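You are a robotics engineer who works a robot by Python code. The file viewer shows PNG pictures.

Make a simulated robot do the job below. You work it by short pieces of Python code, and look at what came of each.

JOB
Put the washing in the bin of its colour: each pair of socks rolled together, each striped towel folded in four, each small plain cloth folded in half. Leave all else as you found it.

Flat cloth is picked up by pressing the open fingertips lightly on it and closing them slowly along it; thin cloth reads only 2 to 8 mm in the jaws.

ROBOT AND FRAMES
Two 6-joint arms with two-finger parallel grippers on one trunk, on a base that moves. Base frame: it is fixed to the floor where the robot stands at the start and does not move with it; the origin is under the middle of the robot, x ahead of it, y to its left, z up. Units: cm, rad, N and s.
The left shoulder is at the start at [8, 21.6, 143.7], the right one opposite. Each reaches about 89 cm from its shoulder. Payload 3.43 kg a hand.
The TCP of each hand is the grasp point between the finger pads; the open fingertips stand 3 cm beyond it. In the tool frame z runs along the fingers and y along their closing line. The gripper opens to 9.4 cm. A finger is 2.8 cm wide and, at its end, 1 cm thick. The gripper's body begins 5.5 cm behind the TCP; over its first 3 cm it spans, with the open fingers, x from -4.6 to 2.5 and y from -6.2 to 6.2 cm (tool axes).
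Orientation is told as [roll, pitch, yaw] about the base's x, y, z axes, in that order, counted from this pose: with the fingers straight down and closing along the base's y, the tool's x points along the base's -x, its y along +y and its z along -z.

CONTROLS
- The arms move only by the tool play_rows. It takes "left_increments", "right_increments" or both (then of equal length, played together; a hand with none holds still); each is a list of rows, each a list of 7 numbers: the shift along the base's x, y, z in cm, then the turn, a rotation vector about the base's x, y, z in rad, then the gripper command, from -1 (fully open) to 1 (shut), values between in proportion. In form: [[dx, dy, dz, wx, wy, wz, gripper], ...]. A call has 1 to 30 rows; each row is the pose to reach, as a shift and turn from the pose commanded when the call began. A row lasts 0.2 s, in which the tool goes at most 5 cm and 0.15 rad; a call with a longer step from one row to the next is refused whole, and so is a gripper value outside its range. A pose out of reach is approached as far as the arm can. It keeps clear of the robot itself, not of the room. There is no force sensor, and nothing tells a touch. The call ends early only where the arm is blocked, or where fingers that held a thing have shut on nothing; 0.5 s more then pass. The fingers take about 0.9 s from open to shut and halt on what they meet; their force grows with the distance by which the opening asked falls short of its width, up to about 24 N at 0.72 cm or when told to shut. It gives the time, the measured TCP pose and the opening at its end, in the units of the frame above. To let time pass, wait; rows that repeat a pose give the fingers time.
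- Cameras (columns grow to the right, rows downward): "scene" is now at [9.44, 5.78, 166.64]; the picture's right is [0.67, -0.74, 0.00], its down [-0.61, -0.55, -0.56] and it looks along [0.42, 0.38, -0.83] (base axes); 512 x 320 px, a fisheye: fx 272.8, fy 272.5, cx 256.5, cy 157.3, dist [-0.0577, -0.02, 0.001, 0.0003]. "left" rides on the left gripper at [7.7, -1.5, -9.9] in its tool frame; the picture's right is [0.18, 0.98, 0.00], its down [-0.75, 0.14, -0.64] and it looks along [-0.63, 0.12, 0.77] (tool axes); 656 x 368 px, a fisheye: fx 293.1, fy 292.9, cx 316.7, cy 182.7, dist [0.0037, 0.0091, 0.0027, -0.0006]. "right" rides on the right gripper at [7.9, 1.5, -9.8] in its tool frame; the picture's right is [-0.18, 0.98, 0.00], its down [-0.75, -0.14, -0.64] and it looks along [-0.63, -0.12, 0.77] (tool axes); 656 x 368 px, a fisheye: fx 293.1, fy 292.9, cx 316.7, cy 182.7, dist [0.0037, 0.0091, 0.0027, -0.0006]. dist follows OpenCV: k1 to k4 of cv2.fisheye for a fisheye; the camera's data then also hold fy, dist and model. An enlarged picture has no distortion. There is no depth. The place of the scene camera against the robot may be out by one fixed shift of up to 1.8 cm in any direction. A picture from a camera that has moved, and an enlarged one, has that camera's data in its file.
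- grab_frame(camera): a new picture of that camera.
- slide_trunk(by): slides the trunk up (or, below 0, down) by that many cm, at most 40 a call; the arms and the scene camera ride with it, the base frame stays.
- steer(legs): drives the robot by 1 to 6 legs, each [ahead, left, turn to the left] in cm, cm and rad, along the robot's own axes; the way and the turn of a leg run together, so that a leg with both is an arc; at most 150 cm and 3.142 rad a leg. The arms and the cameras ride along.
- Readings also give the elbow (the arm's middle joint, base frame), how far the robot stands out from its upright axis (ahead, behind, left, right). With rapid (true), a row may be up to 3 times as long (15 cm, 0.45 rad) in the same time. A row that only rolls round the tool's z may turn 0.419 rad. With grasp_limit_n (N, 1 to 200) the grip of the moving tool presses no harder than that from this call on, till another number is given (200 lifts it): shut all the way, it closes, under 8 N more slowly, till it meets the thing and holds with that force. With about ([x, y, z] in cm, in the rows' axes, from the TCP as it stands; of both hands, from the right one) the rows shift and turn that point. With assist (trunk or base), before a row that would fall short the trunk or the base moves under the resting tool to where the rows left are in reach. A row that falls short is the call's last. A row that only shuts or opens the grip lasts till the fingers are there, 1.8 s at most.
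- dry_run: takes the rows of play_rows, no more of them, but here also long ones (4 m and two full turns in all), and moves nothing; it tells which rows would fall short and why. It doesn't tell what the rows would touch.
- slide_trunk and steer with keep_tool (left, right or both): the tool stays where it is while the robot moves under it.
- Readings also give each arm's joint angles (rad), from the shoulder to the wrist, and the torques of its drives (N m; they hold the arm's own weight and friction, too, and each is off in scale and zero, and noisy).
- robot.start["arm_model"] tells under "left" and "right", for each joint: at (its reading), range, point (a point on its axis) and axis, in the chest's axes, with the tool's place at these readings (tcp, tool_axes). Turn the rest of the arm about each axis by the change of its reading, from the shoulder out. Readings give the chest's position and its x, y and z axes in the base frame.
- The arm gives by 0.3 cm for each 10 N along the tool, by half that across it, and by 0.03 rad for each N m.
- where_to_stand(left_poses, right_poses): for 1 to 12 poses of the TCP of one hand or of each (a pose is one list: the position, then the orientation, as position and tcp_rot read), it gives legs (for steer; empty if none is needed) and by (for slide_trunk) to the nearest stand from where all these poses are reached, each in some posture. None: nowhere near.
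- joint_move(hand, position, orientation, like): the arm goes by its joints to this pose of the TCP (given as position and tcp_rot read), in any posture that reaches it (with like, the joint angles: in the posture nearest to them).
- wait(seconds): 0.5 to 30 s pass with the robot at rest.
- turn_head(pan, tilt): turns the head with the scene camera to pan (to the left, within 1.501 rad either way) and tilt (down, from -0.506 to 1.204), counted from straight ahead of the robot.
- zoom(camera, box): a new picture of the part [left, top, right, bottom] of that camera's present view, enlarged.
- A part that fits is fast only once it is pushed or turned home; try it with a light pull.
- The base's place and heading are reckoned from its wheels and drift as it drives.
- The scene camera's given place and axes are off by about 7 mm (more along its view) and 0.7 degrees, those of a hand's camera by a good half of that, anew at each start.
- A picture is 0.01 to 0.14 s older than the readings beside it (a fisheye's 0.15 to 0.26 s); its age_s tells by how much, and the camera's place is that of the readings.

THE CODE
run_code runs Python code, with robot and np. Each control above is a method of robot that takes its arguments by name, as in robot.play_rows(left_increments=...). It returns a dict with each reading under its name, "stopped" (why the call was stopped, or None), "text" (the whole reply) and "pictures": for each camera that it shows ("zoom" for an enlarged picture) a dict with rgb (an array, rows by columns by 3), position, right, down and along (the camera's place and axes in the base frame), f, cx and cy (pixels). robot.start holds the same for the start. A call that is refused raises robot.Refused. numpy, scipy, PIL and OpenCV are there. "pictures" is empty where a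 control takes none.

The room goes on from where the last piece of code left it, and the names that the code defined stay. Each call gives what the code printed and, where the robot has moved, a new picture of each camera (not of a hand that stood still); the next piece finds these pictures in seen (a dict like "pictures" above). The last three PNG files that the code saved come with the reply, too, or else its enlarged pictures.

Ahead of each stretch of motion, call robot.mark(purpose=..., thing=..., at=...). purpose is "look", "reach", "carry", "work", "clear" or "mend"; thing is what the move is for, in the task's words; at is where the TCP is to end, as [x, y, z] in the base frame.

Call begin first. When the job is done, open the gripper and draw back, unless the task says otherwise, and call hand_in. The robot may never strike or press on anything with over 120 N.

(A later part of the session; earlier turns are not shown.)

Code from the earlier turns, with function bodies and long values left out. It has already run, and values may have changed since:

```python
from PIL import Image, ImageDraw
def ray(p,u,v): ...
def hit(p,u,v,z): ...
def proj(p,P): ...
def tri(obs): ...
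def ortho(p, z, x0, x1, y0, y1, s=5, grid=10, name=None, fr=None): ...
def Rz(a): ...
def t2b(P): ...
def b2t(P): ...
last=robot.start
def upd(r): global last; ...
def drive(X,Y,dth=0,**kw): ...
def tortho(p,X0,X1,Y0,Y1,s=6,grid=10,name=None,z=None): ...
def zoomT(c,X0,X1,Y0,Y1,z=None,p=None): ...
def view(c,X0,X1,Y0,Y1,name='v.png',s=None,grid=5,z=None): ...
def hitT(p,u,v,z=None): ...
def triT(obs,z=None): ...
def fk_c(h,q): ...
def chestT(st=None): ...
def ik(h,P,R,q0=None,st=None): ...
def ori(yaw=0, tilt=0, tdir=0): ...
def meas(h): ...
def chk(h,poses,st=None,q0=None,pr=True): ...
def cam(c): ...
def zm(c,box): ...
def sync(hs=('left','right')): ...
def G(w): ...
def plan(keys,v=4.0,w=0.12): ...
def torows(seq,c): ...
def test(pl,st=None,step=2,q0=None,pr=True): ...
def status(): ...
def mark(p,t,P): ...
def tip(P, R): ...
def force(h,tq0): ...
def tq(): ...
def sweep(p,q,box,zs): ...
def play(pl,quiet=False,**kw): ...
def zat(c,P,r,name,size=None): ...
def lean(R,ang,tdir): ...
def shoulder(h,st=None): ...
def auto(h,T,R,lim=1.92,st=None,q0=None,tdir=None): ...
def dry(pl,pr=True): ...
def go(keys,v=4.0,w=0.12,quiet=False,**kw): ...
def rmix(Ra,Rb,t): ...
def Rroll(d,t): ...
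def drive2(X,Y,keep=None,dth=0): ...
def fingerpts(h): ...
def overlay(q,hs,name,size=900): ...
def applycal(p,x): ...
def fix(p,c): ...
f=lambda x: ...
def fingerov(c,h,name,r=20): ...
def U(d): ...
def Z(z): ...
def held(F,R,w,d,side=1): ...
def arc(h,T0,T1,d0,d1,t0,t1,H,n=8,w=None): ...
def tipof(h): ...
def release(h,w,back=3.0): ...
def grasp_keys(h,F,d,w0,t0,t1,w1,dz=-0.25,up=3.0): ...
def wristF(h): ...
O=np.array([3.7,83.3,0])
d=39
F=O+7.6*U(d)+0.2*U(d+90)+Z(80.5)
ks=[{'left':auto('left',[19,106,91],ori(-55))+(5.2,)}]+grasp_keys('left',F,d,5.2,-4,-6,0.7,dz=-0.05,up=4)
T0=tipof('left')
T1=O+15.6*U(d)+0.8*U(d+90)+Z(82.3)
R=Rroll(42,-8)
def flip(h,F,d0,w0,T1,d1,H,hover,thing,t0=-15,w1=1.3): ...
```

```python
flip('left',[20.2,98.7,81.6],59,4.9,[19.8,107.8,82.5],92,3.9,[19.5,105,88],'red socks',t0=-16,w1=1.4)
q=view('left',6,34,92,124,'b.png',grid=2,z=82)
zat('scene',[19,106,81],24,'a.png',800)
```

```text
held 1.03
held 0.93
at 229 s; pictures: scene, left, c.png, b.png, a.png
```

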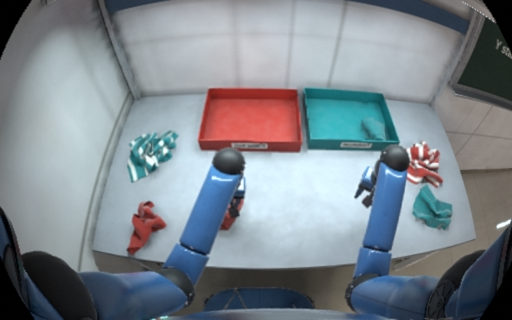

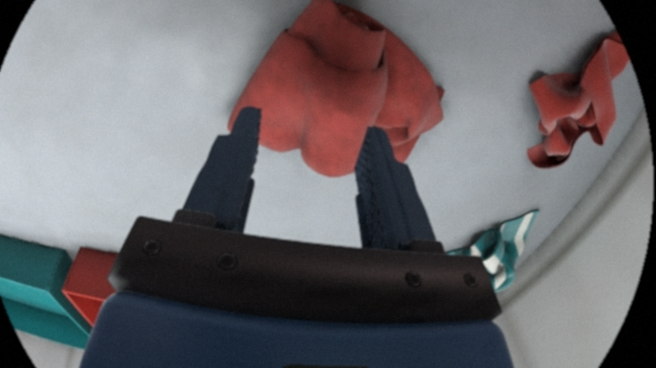

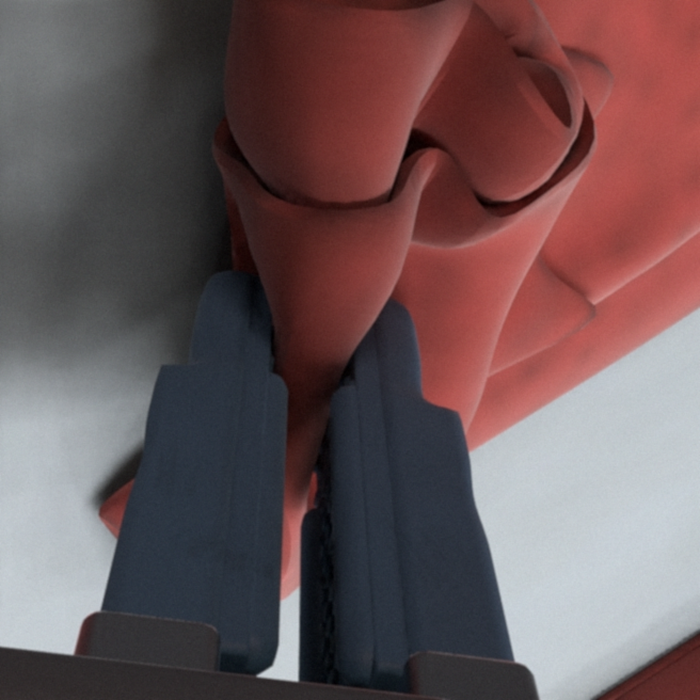

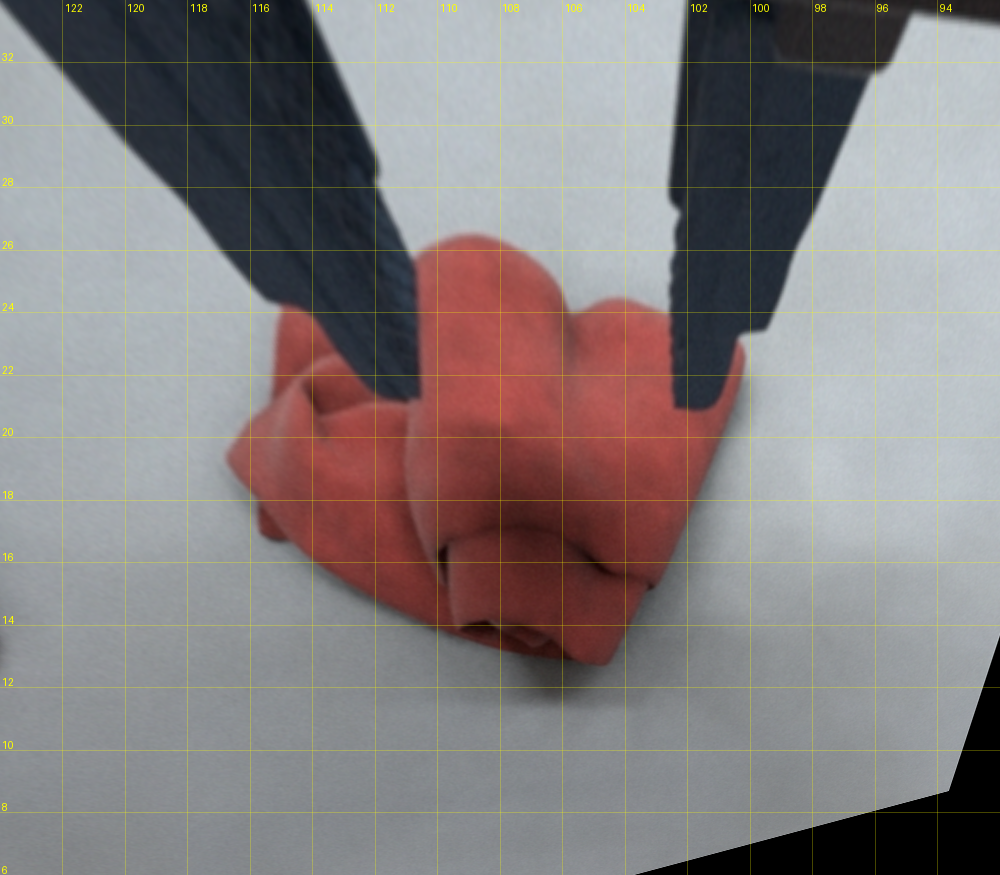

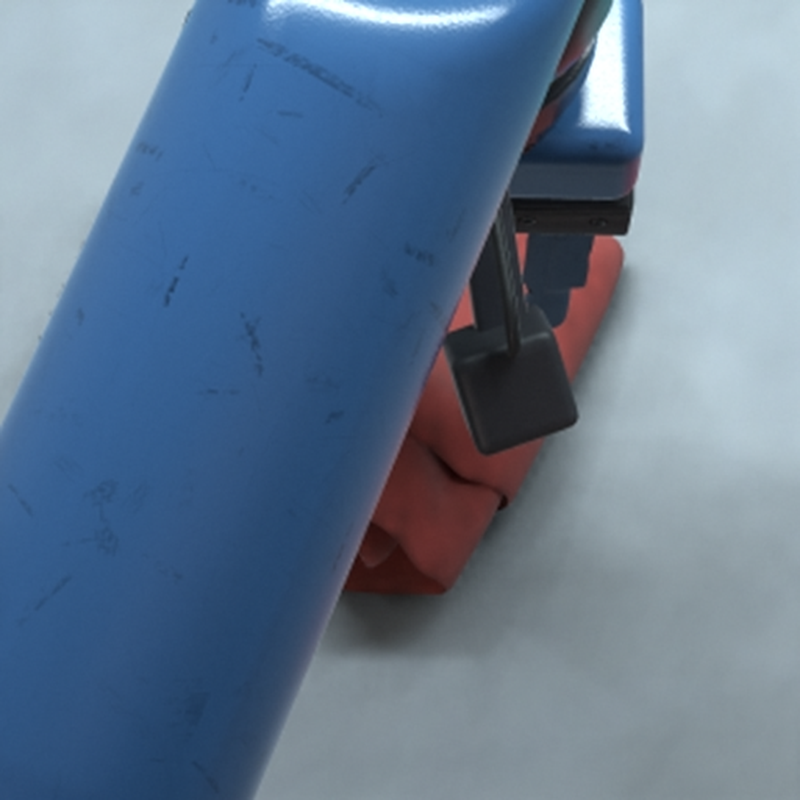

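```python
flip('left',[19.4,106.3,81.7],73,5.4,[19.5,116.3,82.6],96,4.2,[19.2,114,88.5],'red socks',t0=-15,w1=1.5)
q=view('left',6,34,100,130,'b.png',grid=2,z=82)
zat('right',[19,114,82],40,'a.png',800)
```

```text
held 0.99
held 0.93
outside right [ 22502.11 -18958.44]
at 239 s; pictures: scene, left, c.png, b.png, a.png
```

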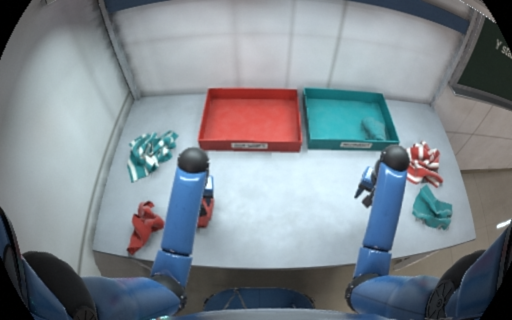

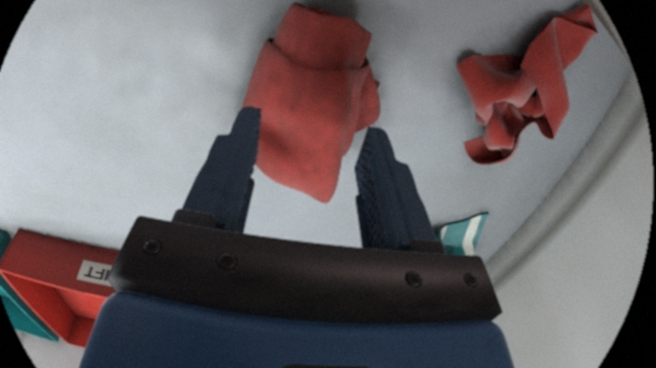

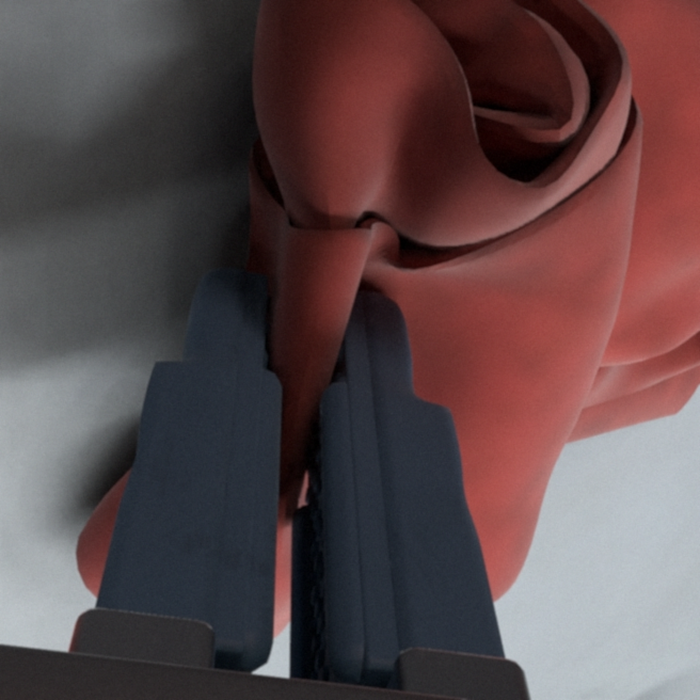

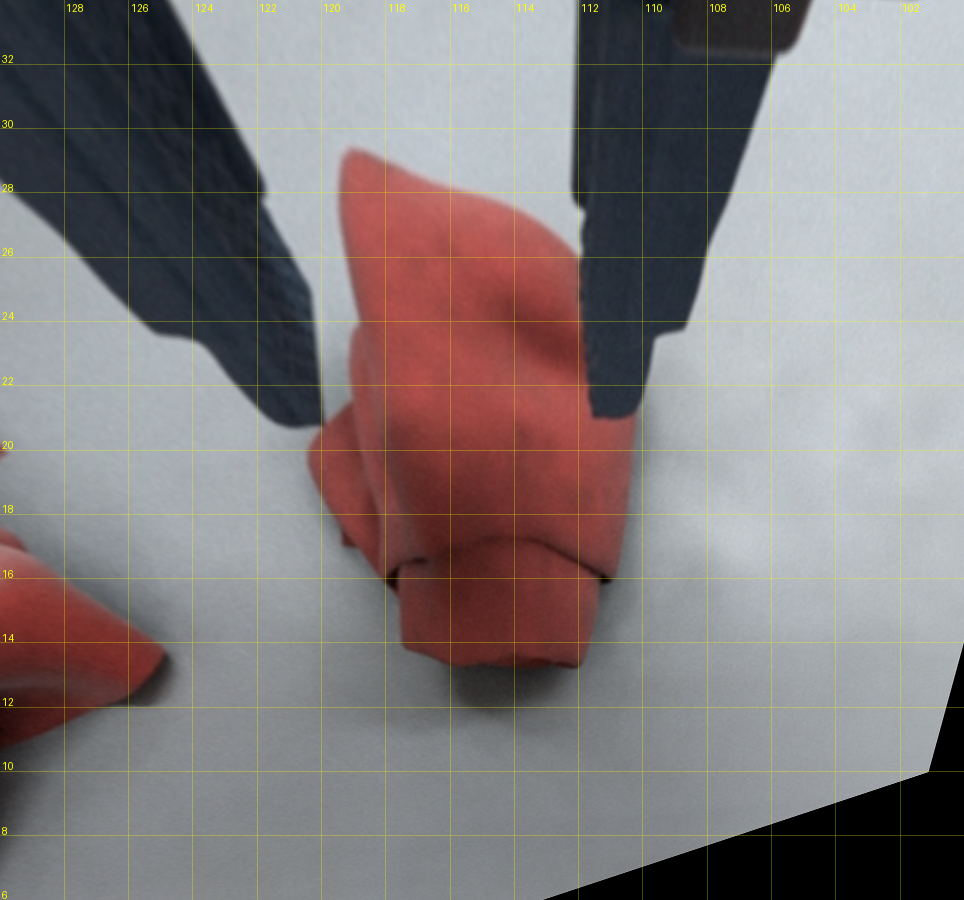

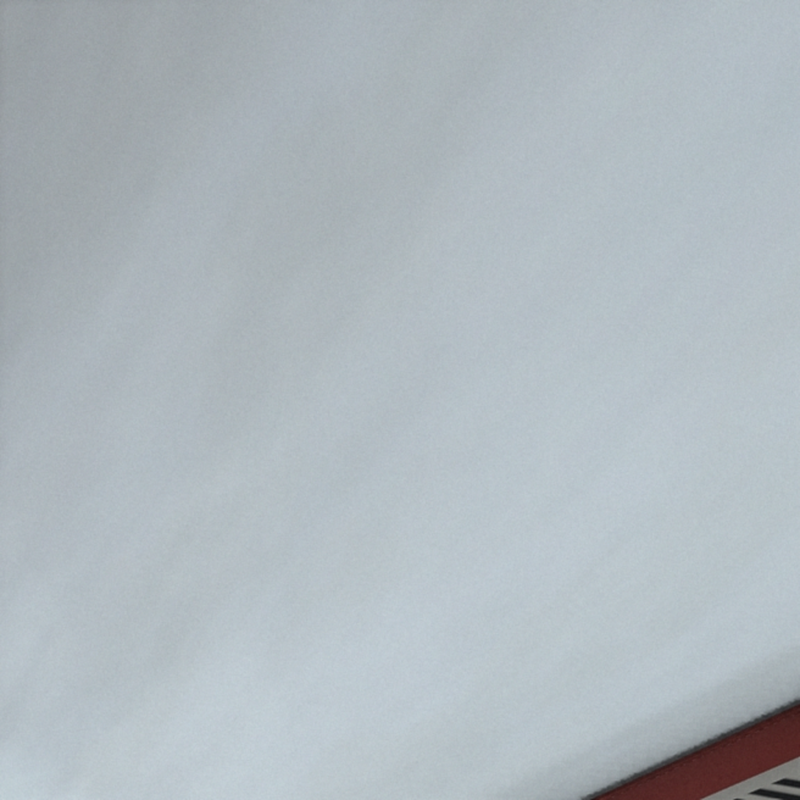

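```python
RG=ori(0,12,180)
C=np.array([19.3,114.9,80.6])
mark('reach','red socks',C+Z(3))
go([{'left':(tip(C+Z(5.5),RG),RG,9.4),'n':4},{'left':(tip(C,RG),RG,9.4),'n':4},{'left':(tip(C-Z(0.15),RG),RG,2.6),'n':8},{'n':2}])
mark('carry','red socks',[51,111,86])
go([{'left':(tip(C+[3,0,13],RG),RG),'n':4},{'left':auto('left',[34,112.5,99],ori(0,20,180))}])
Image.fromarray(zm('left',[140,0,500,240])['rgb']).save('c.png')
q=view('scene',38,82,76,124,'a.png',grid=5)
```

```text
STOPPED stopped in row 17 (left hand): the held thing left the tool; the commanded pose is now the measured one
['stopped in row 17 (left hand): the held thing left the tool; the commanded pose is now the measured one']
left at [ 18.73 114.99  83.66] err [0.05 0.09 0.28] rot err 0.005 w 2.58 tq [0.7, 5.84, 6.63, 0.11, 0.15, -0.09]
right at [18.56 62.33 95.04] err [0.03 0.11 0.02] rot err 0.002 w 4.79 tq [0.1, 9.96, 9.01, -0.09, -0.07, -0.05]
chest [-25.26  94.74 143.73] clock 246.3
Traceback (most recent call last):
  File "code73", line 5, in <module>
    go([{'left':(tip(C+Z(5.5),RG),RG,9.4),'n':4},{'left':(tip(C,RG),RG,9.4),'n':4},{'left':(tip(C-Z(0.15),RG),RG,2.6),'n':8},{'n':2}])
    ~~^^^^^^^^^^^^^^^^^^^^^^^^^^^^^^^^^^^^^^^^^^^^^^^^^^^^^^^^^^^^^^^^^^^^^^^^^^^^^^^^^^^^^^^^^^^^^^^^^^^^^^^^^^^^^^^^^^^^^^^^^^^^^^^^
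  File "code35", line 7, in go
    return play(pl,quiet=quiet,**kw)
  File "code18", line 15, in play
    status();sync(list(pl));raise Exception('path ended early at chunk %d'%i)
                            ^^^^^^^^^^^^^^^^^^^^^^^^^^^^^^^^^^^^^^^^^^^^^^^^^
Exception: path ended early at chunk 0
at 246 s; pictures: scene, left
```

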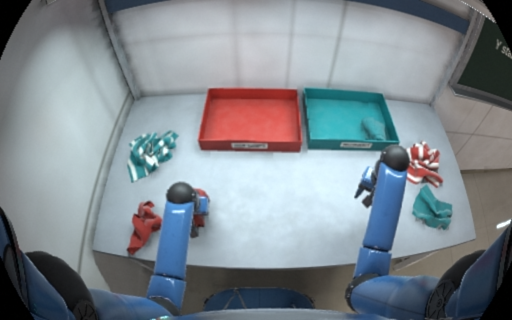

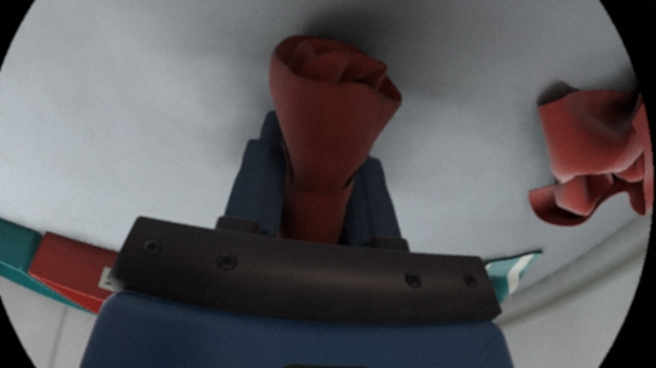

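```python
mark('carry','red socks',[51,111,86])
go([{'left':(None,None,1.7),'n':2},{'n':1},{'left':(tip(C+[3,0,13],RG),RG),'n':4},{'left':auto('left',[34,112.5,99],ori(0,20,180))}])
Image.fromarray(zm('left',[140,0,500,240])['rgb']).save('c.png')
q=view('scene',38,82,76,124,'a.png',grid=5)
```

```text
left at [ 33.01 112.62 101.69] err [ 0.04  0.12 -0.13] rot err 0.005 w 2.13 tq [0.74, 12.91, 7.62, 0.12, 0.35, -0.08]
right at [18.63 62.33 95.01] err [ 0.09  0.11 -0.01] rot err 0.002 w 4.79 tq [0.1, 9.97, 8.69, -0.1, -0.08, -0.06]
chest [-25.17  94.73 143.74] clock 250.1
at 251 s; pictures: scene, left, c.png, a.png
```

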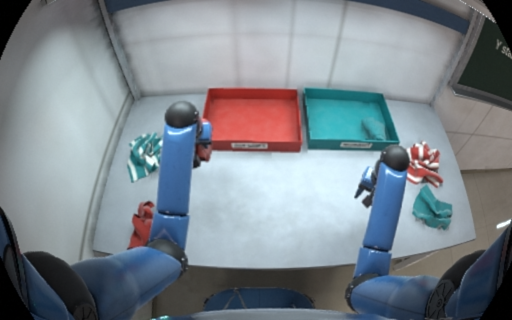

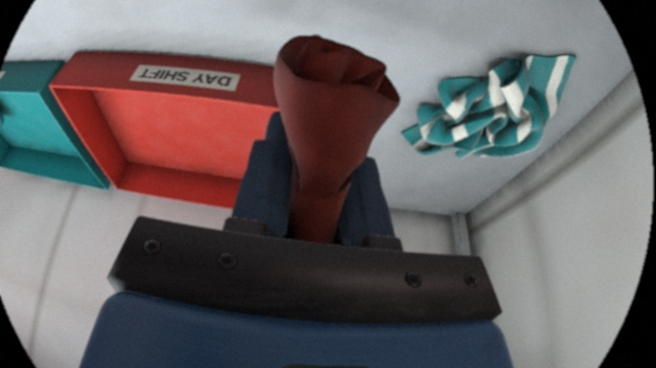

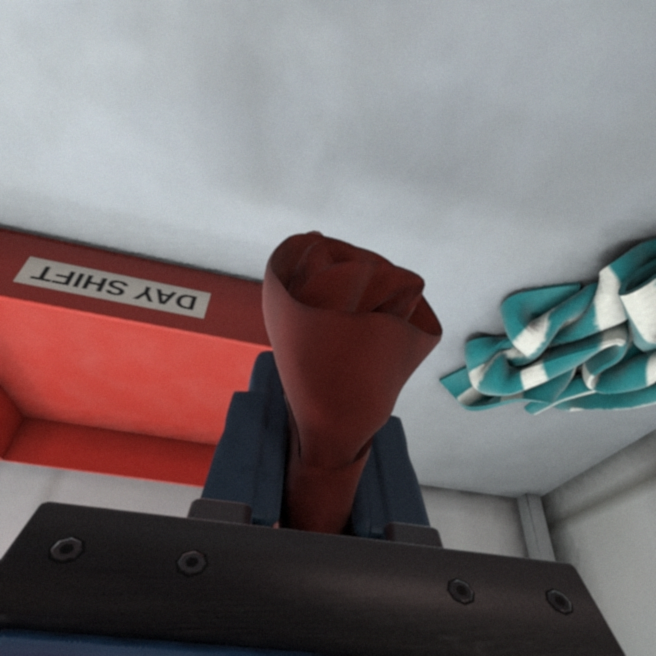

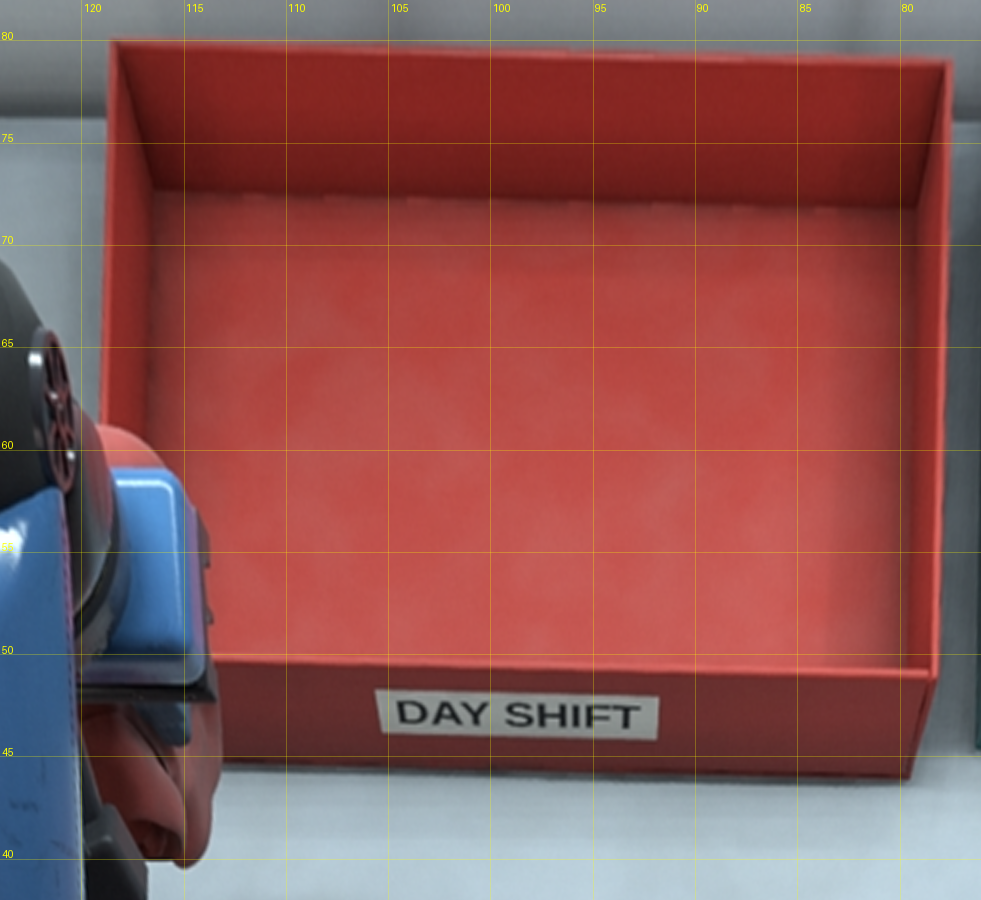

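```python
upd(robot.slide_trunk(by=-8));upd(robot.wait(seconds=0.5));sync();status()
RB=lean(ori(0,26,180),10,90);C=np.array([52.7,109.5,82.1])
go([{'left':(tip([49,109.7,92.5],RB),RB),'right':auto('right',[18,62,89],ori(-10))},{'left':(tip(C,RB),RB),'n':5}],v=3.5)
mark('clear','red socks',[45,111,97])
go([{'left':(tip(C+[0,0.5,0],RB),RB,7.6),'n':6},{'n':1},{'left':(tip(C+[-2.8,1.6,9],RB),RB),'n':4},{'left':auto('left',[28,128,93],ori(0,10,180))+(5,)}],v=3.5)
zat('scene',[52,109,82],18,'b.png',800)
q=view('scene',-2,58,115,160,'a.png',grid=5,z=81)
```

```text
left at [ 32.96 112.64  93.71] err [0. 0. 0.] rot err 0.000 w 2.13 tq [0.51, 13.8, 7.31, 0.02, 0.47, -0.04]
right at [18.6  62.35 87.06] err [0. 0. 0.] rot err 0.000 w 4.79 tq [0.03, 9.65, 8.83, -0.1, -0.02, -0.06]
chest [-25.25  94.75 135.74] clock 256.6
left at [ 51.39 109.98  84.76] err [0.01 0.01 0.  ] rot err 0.003 w 2.11 tq [0.48, 21.55, 6.68, 0.27, 0.52, -0.02]
right at [17.49 62.23 91.9 ] err [-0.01  0.08 -0.05] rot err 0.005 w 4.79 tq [0.56, 8.08, 9.02, -0.05, 0.29, -0.09]
chest [-25.25  94.75 135.74] clock 260.2
left at [ 27.31 127.89  95.93] err [ 0.03 -0.06  0.02] rot err 0.004 w 4.98 tq [0.03, 12.71, 6.6, -0.02, 0.17, 0.0]
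right at [17.51 62.2  91.85] err [ 0.01  0.04 -0.1 ] rot err 0.005 w 4.79 tq [0.01, 8.28, 8.61, -0.12, 0.2, -0.05]
chest [-25.2   94.73 135.74] clock 265.0
at 265 s; pictures: scene, right, left, b.png, a.png
```

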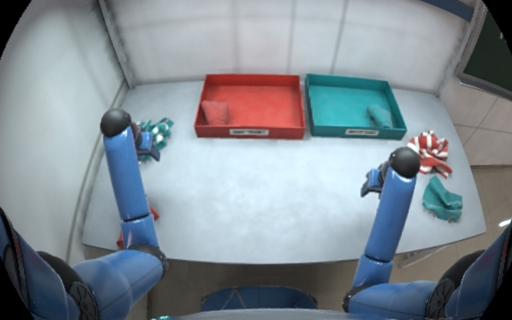

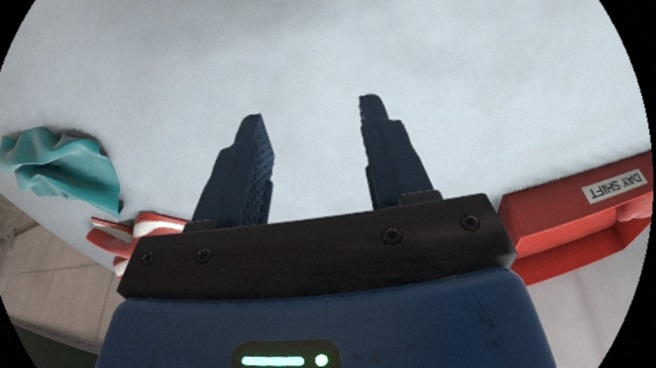

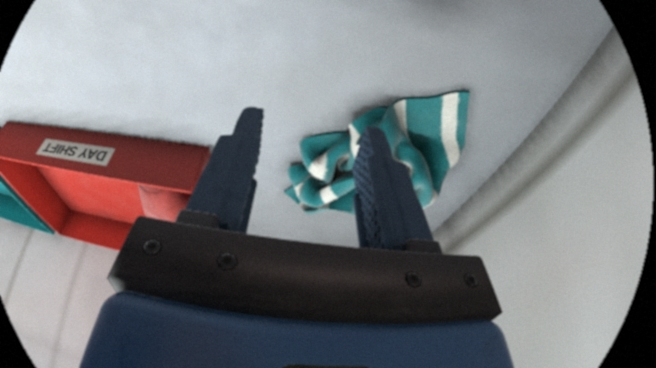

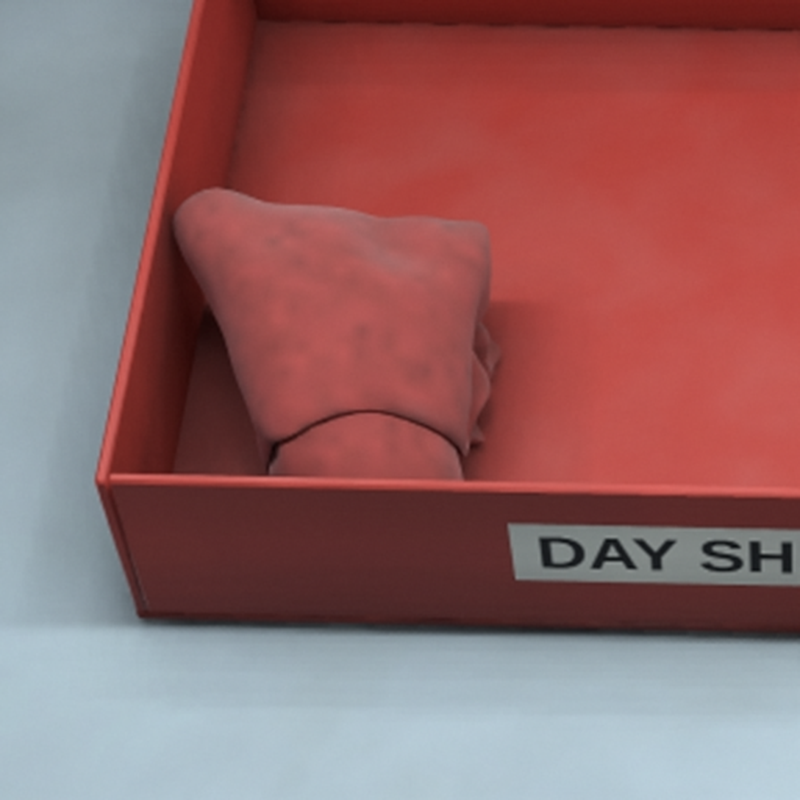

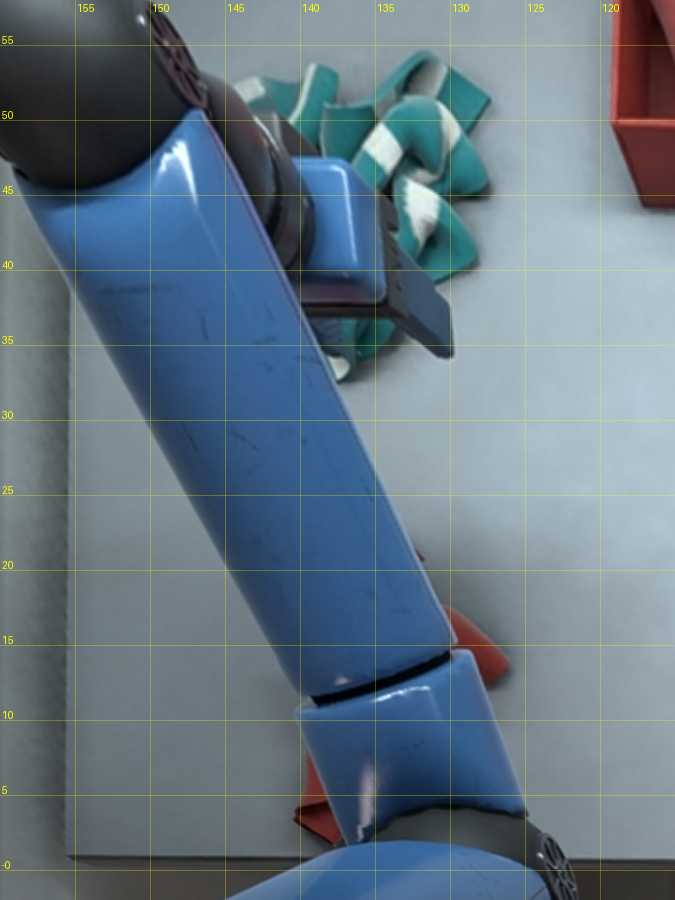

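```python
q=view('left',24,58,122,158,'a.png',grid=2,z=80.3)
zat('left',[40,140,82],110,'b.png',900)
```

```text
at 265 s; pictures: a.png, b.png
```

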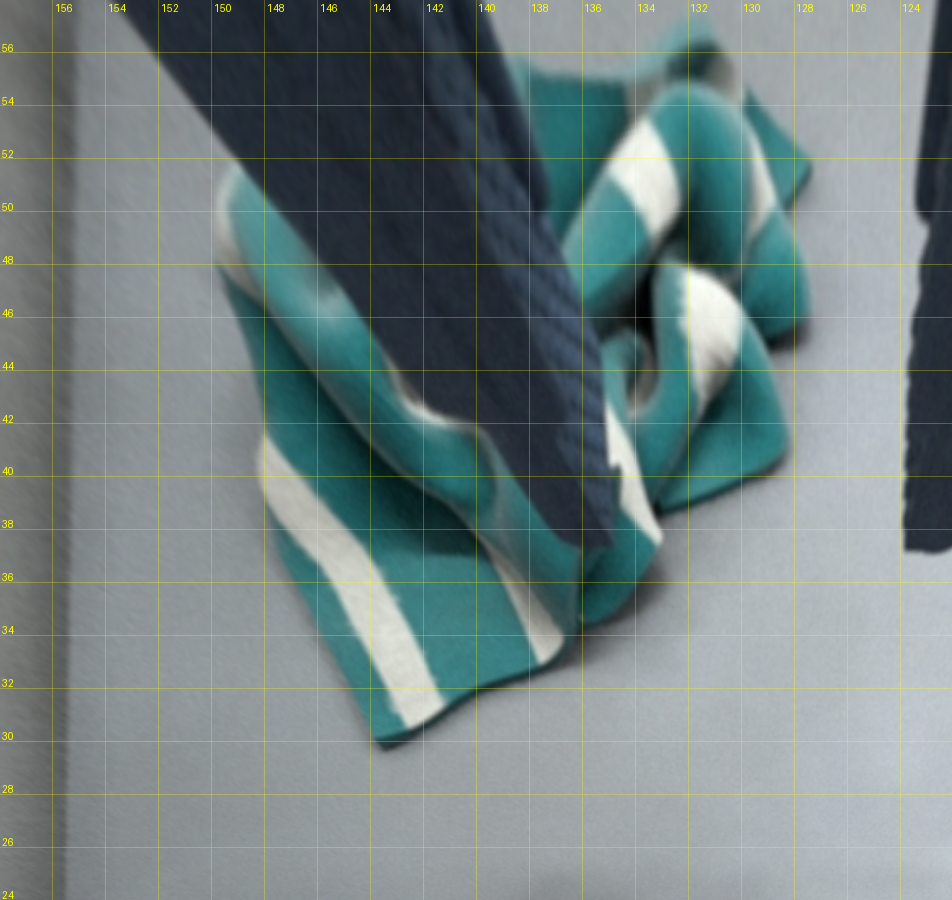

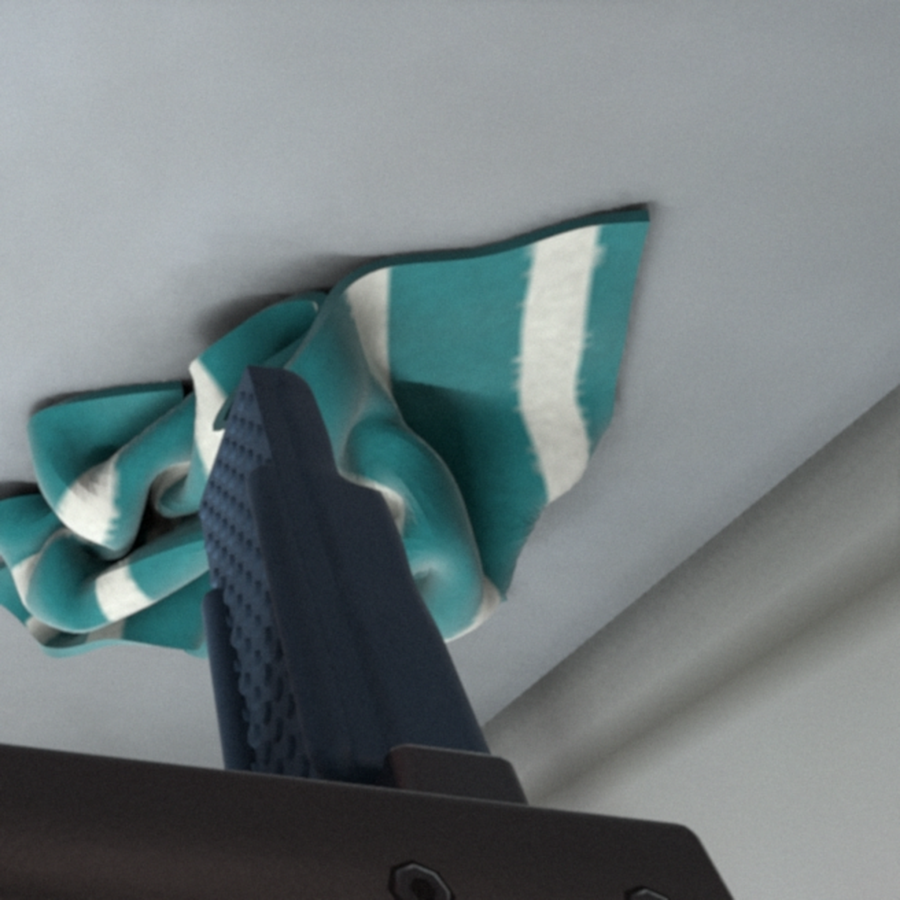

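```python
def pinch_keys(h,E,din,w=3.8,inset=0.6,R=None,z=80.05,up=4,yaw_sign=-1):
    """E: point on the cloth's edge (xy); din: direction (deg) from the edge into the cloth. The inner finger stays put."""
    R=ori(din+90*yaw_sign) if R is None else R
    low=max(0,abs(R[2,0])*1.4)
    F=np.array([E[0],E[1],z+low*0.8])+(inset+w)*U(din)
    return [{h:(held(F+Z(up),R,w,din),R,w)},{h:(held(F,R,w,din),R,w),'n':3},{'n':1},{h:(held(F-0.15*U(din),R,0.5,din),R,0),'n':6},{'n':2}]
def merge(a,b):
    return [{**x,**y,'n':max(x.get('n',1),y.get('n',1))} for x,y in zip(a,b)]
E=np.array([29.9,143.7,0])+1.9*U(-65)
mark('reach','teal striped towel',E+2.5*U(27)+Z(83))
go(pinch_keys('left',E,27,R=lean(ori(-63),6,297)))
Image.fromarray(zm('left',[170,20,470,220])['rgb']).save('c.png')
```

```text
left at [ 34.45 143.52  83.49] err [0.04 0.01 0.34] rot err 0.004 w 0.6 tq [0.33, 16.7, 5.52, 0.01, 0.45, -0.04]
right at [17.4  62.17 91.88] err [-0.1   0.02 -0.07] rot err 0.003 w 4.79 tq [0.06, 8.63, 8.67, -0.1, 0.15, -0.07]
chest [-25.36  94.69 135.74] clock 269.9
at 270 s; pictures: scene, left, c.png
```

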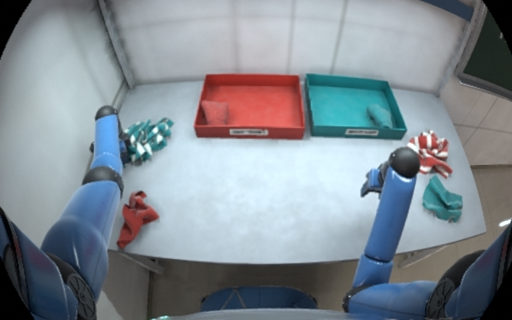

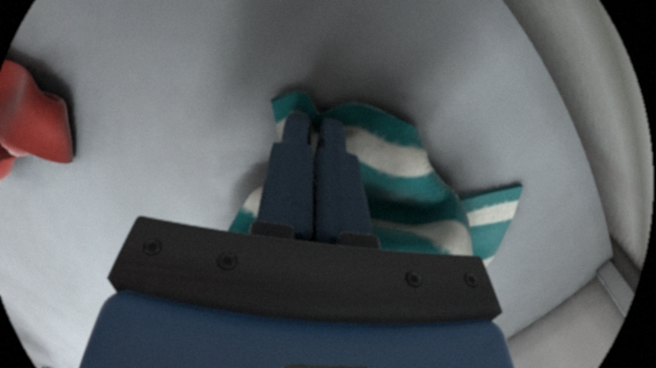

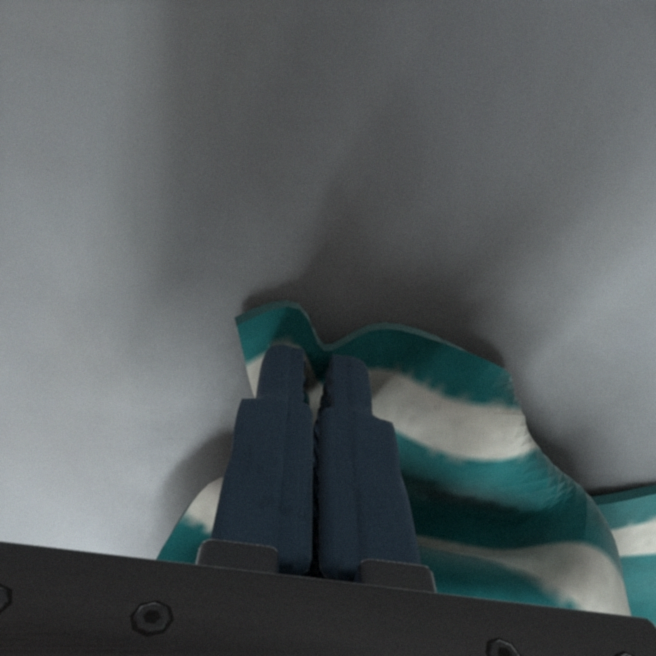

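```python
mark('carry','teal striped towel',[25,105,128])
go([{'left':auto('left',[36,141,92],ori(-70))},{'left':auto('left',[36,139,104],ori(-85))}],quiet=True)
print(last['left_grip_width'])
upd(robot.slide_trunk(by=8));sync()
go([{'left':auto('left',[35,135,124],ori(-90))},{'left':auto('left',[33,125,132],ori(-90))}])
zat('scene',[33,128,108],75,'a.png',900)
Image.fromarray(zm('left',[0,0,656,368])['rgb']).save('b.png')
Image.fromarray(zm('right',[400,0,656,368])['rgb']).save('c.png')
```

```text
0.49
left at [ 30.42 124.57 133.59] err [-0.02  0.02  0.09] rot err 0.006 w 0.49 tq [0.4, 13.86, 3.55, -0.02, 1.15, -0.1]
right at [17.48 62.24 99.89] err [ 0.02 -0.01  0.04] rot err 0.002 w 4.79 tq [0.31, 8.43, 8.82, -0.03, 0.21, -0.07]
chest [-25.26  94.77 143.72] clock 276.3
at 278 s; pictures: scene, right, left, a.png, b.png, c.png
```

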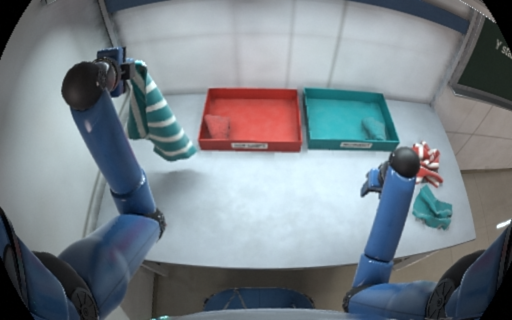

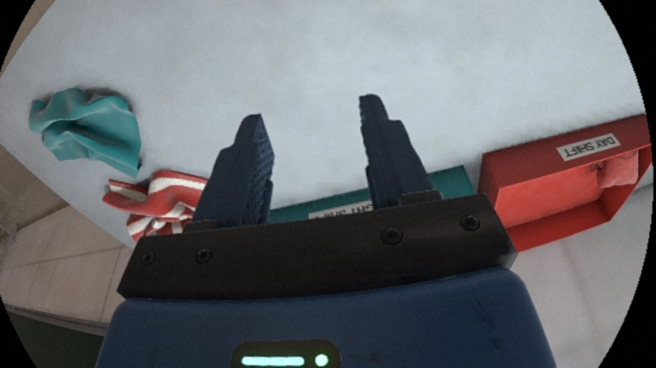

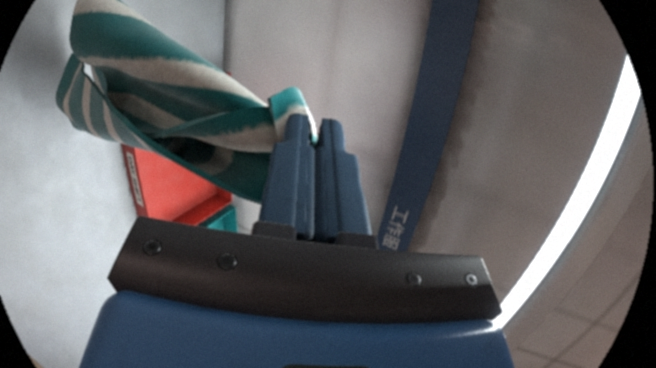

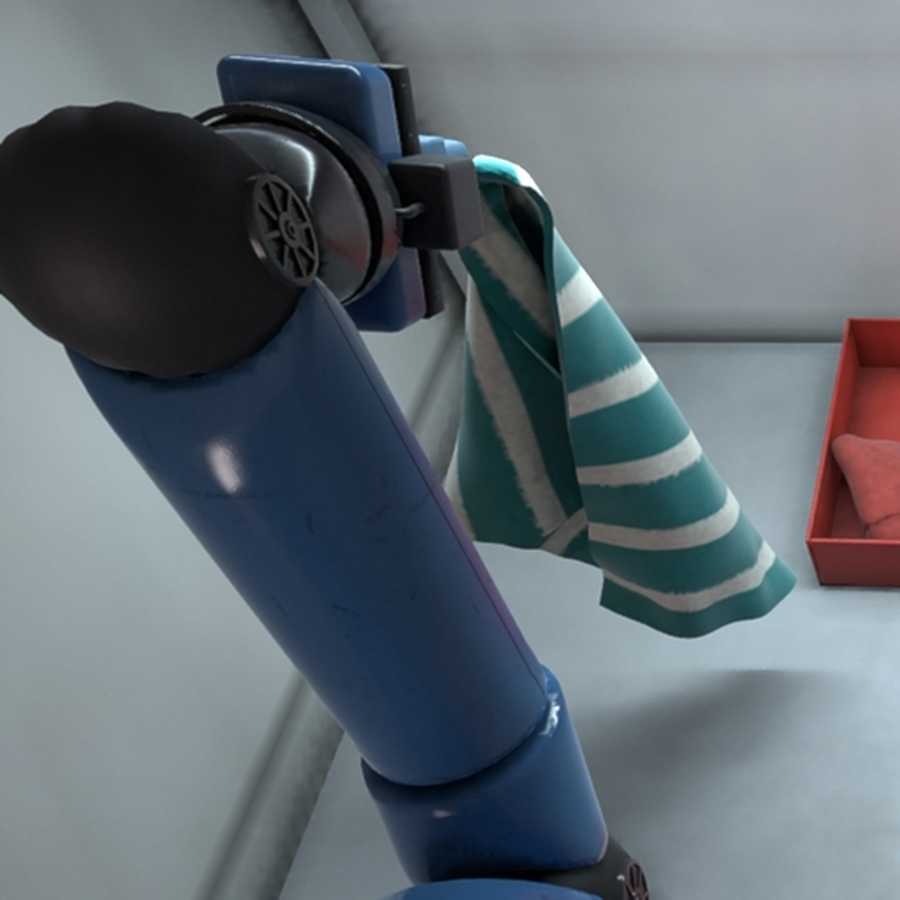

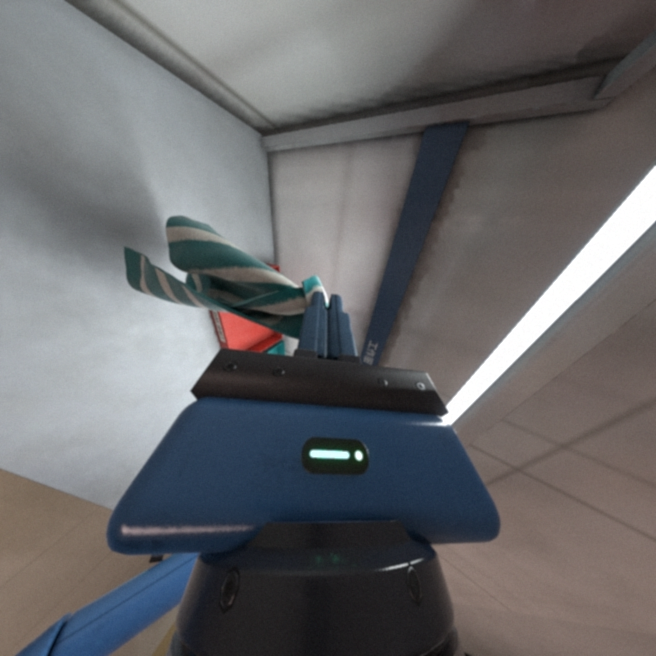

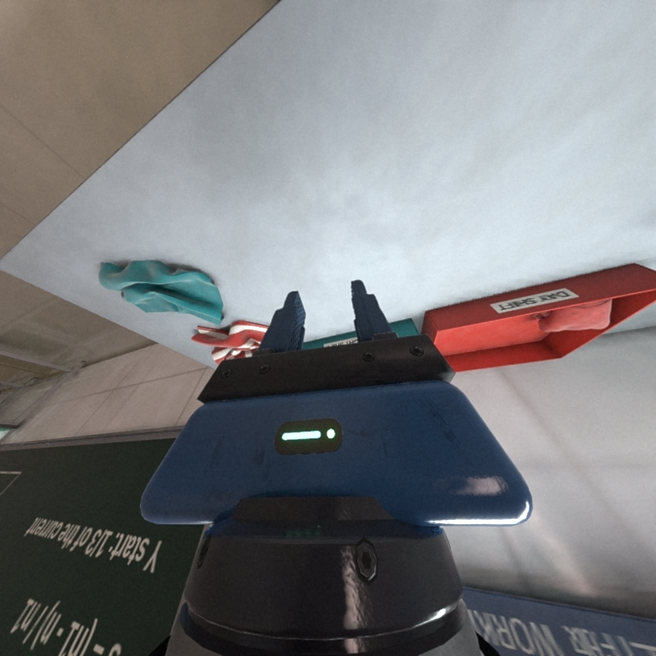

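```python
go([{'left':auto('left',[31,105,131],ori(-90)),'right':auto('right',[20,55,95],ori(20))},{'left':auto('left',[29,84,130],ori(-90)),'right':auto('right',[22,52,95],ori(45))}],v=3)
upd(robot.wait(seconds=1.5))
qa=zat('scene',[29,84,105],70,'a.png',900)
qb=zm('left',[0,0,330,200]);Image.fromarray(qb['rgb']).resize((900,900),Image.LANCZOS).save('b.png')
qc=zm('right',[330,0,656,300]);Image.fromarray(qc['rgb']).resize((900,900),Image.LANCZOS).save('c.png')
```

```text
left at [ 27.11  85.27 131.94] err [ 0.05 -0.08  0.09] rot err 0.005 w 0.49 tq [0.88, 15.36, 5.0, 0.12, 1.21, -0.08]
right at [21.78 52.03 98.02] err [-0.03 -0.07  0.03] rot err 0.004 w 4.79 tq [0.04, 12.6, 9.24, -0.11, 0.04, -0.01]
chest [-25.23  94.73 143.72] clock 284.8
at 288 s; pictures: scene, right, left, a.png, b.png, c.png
```

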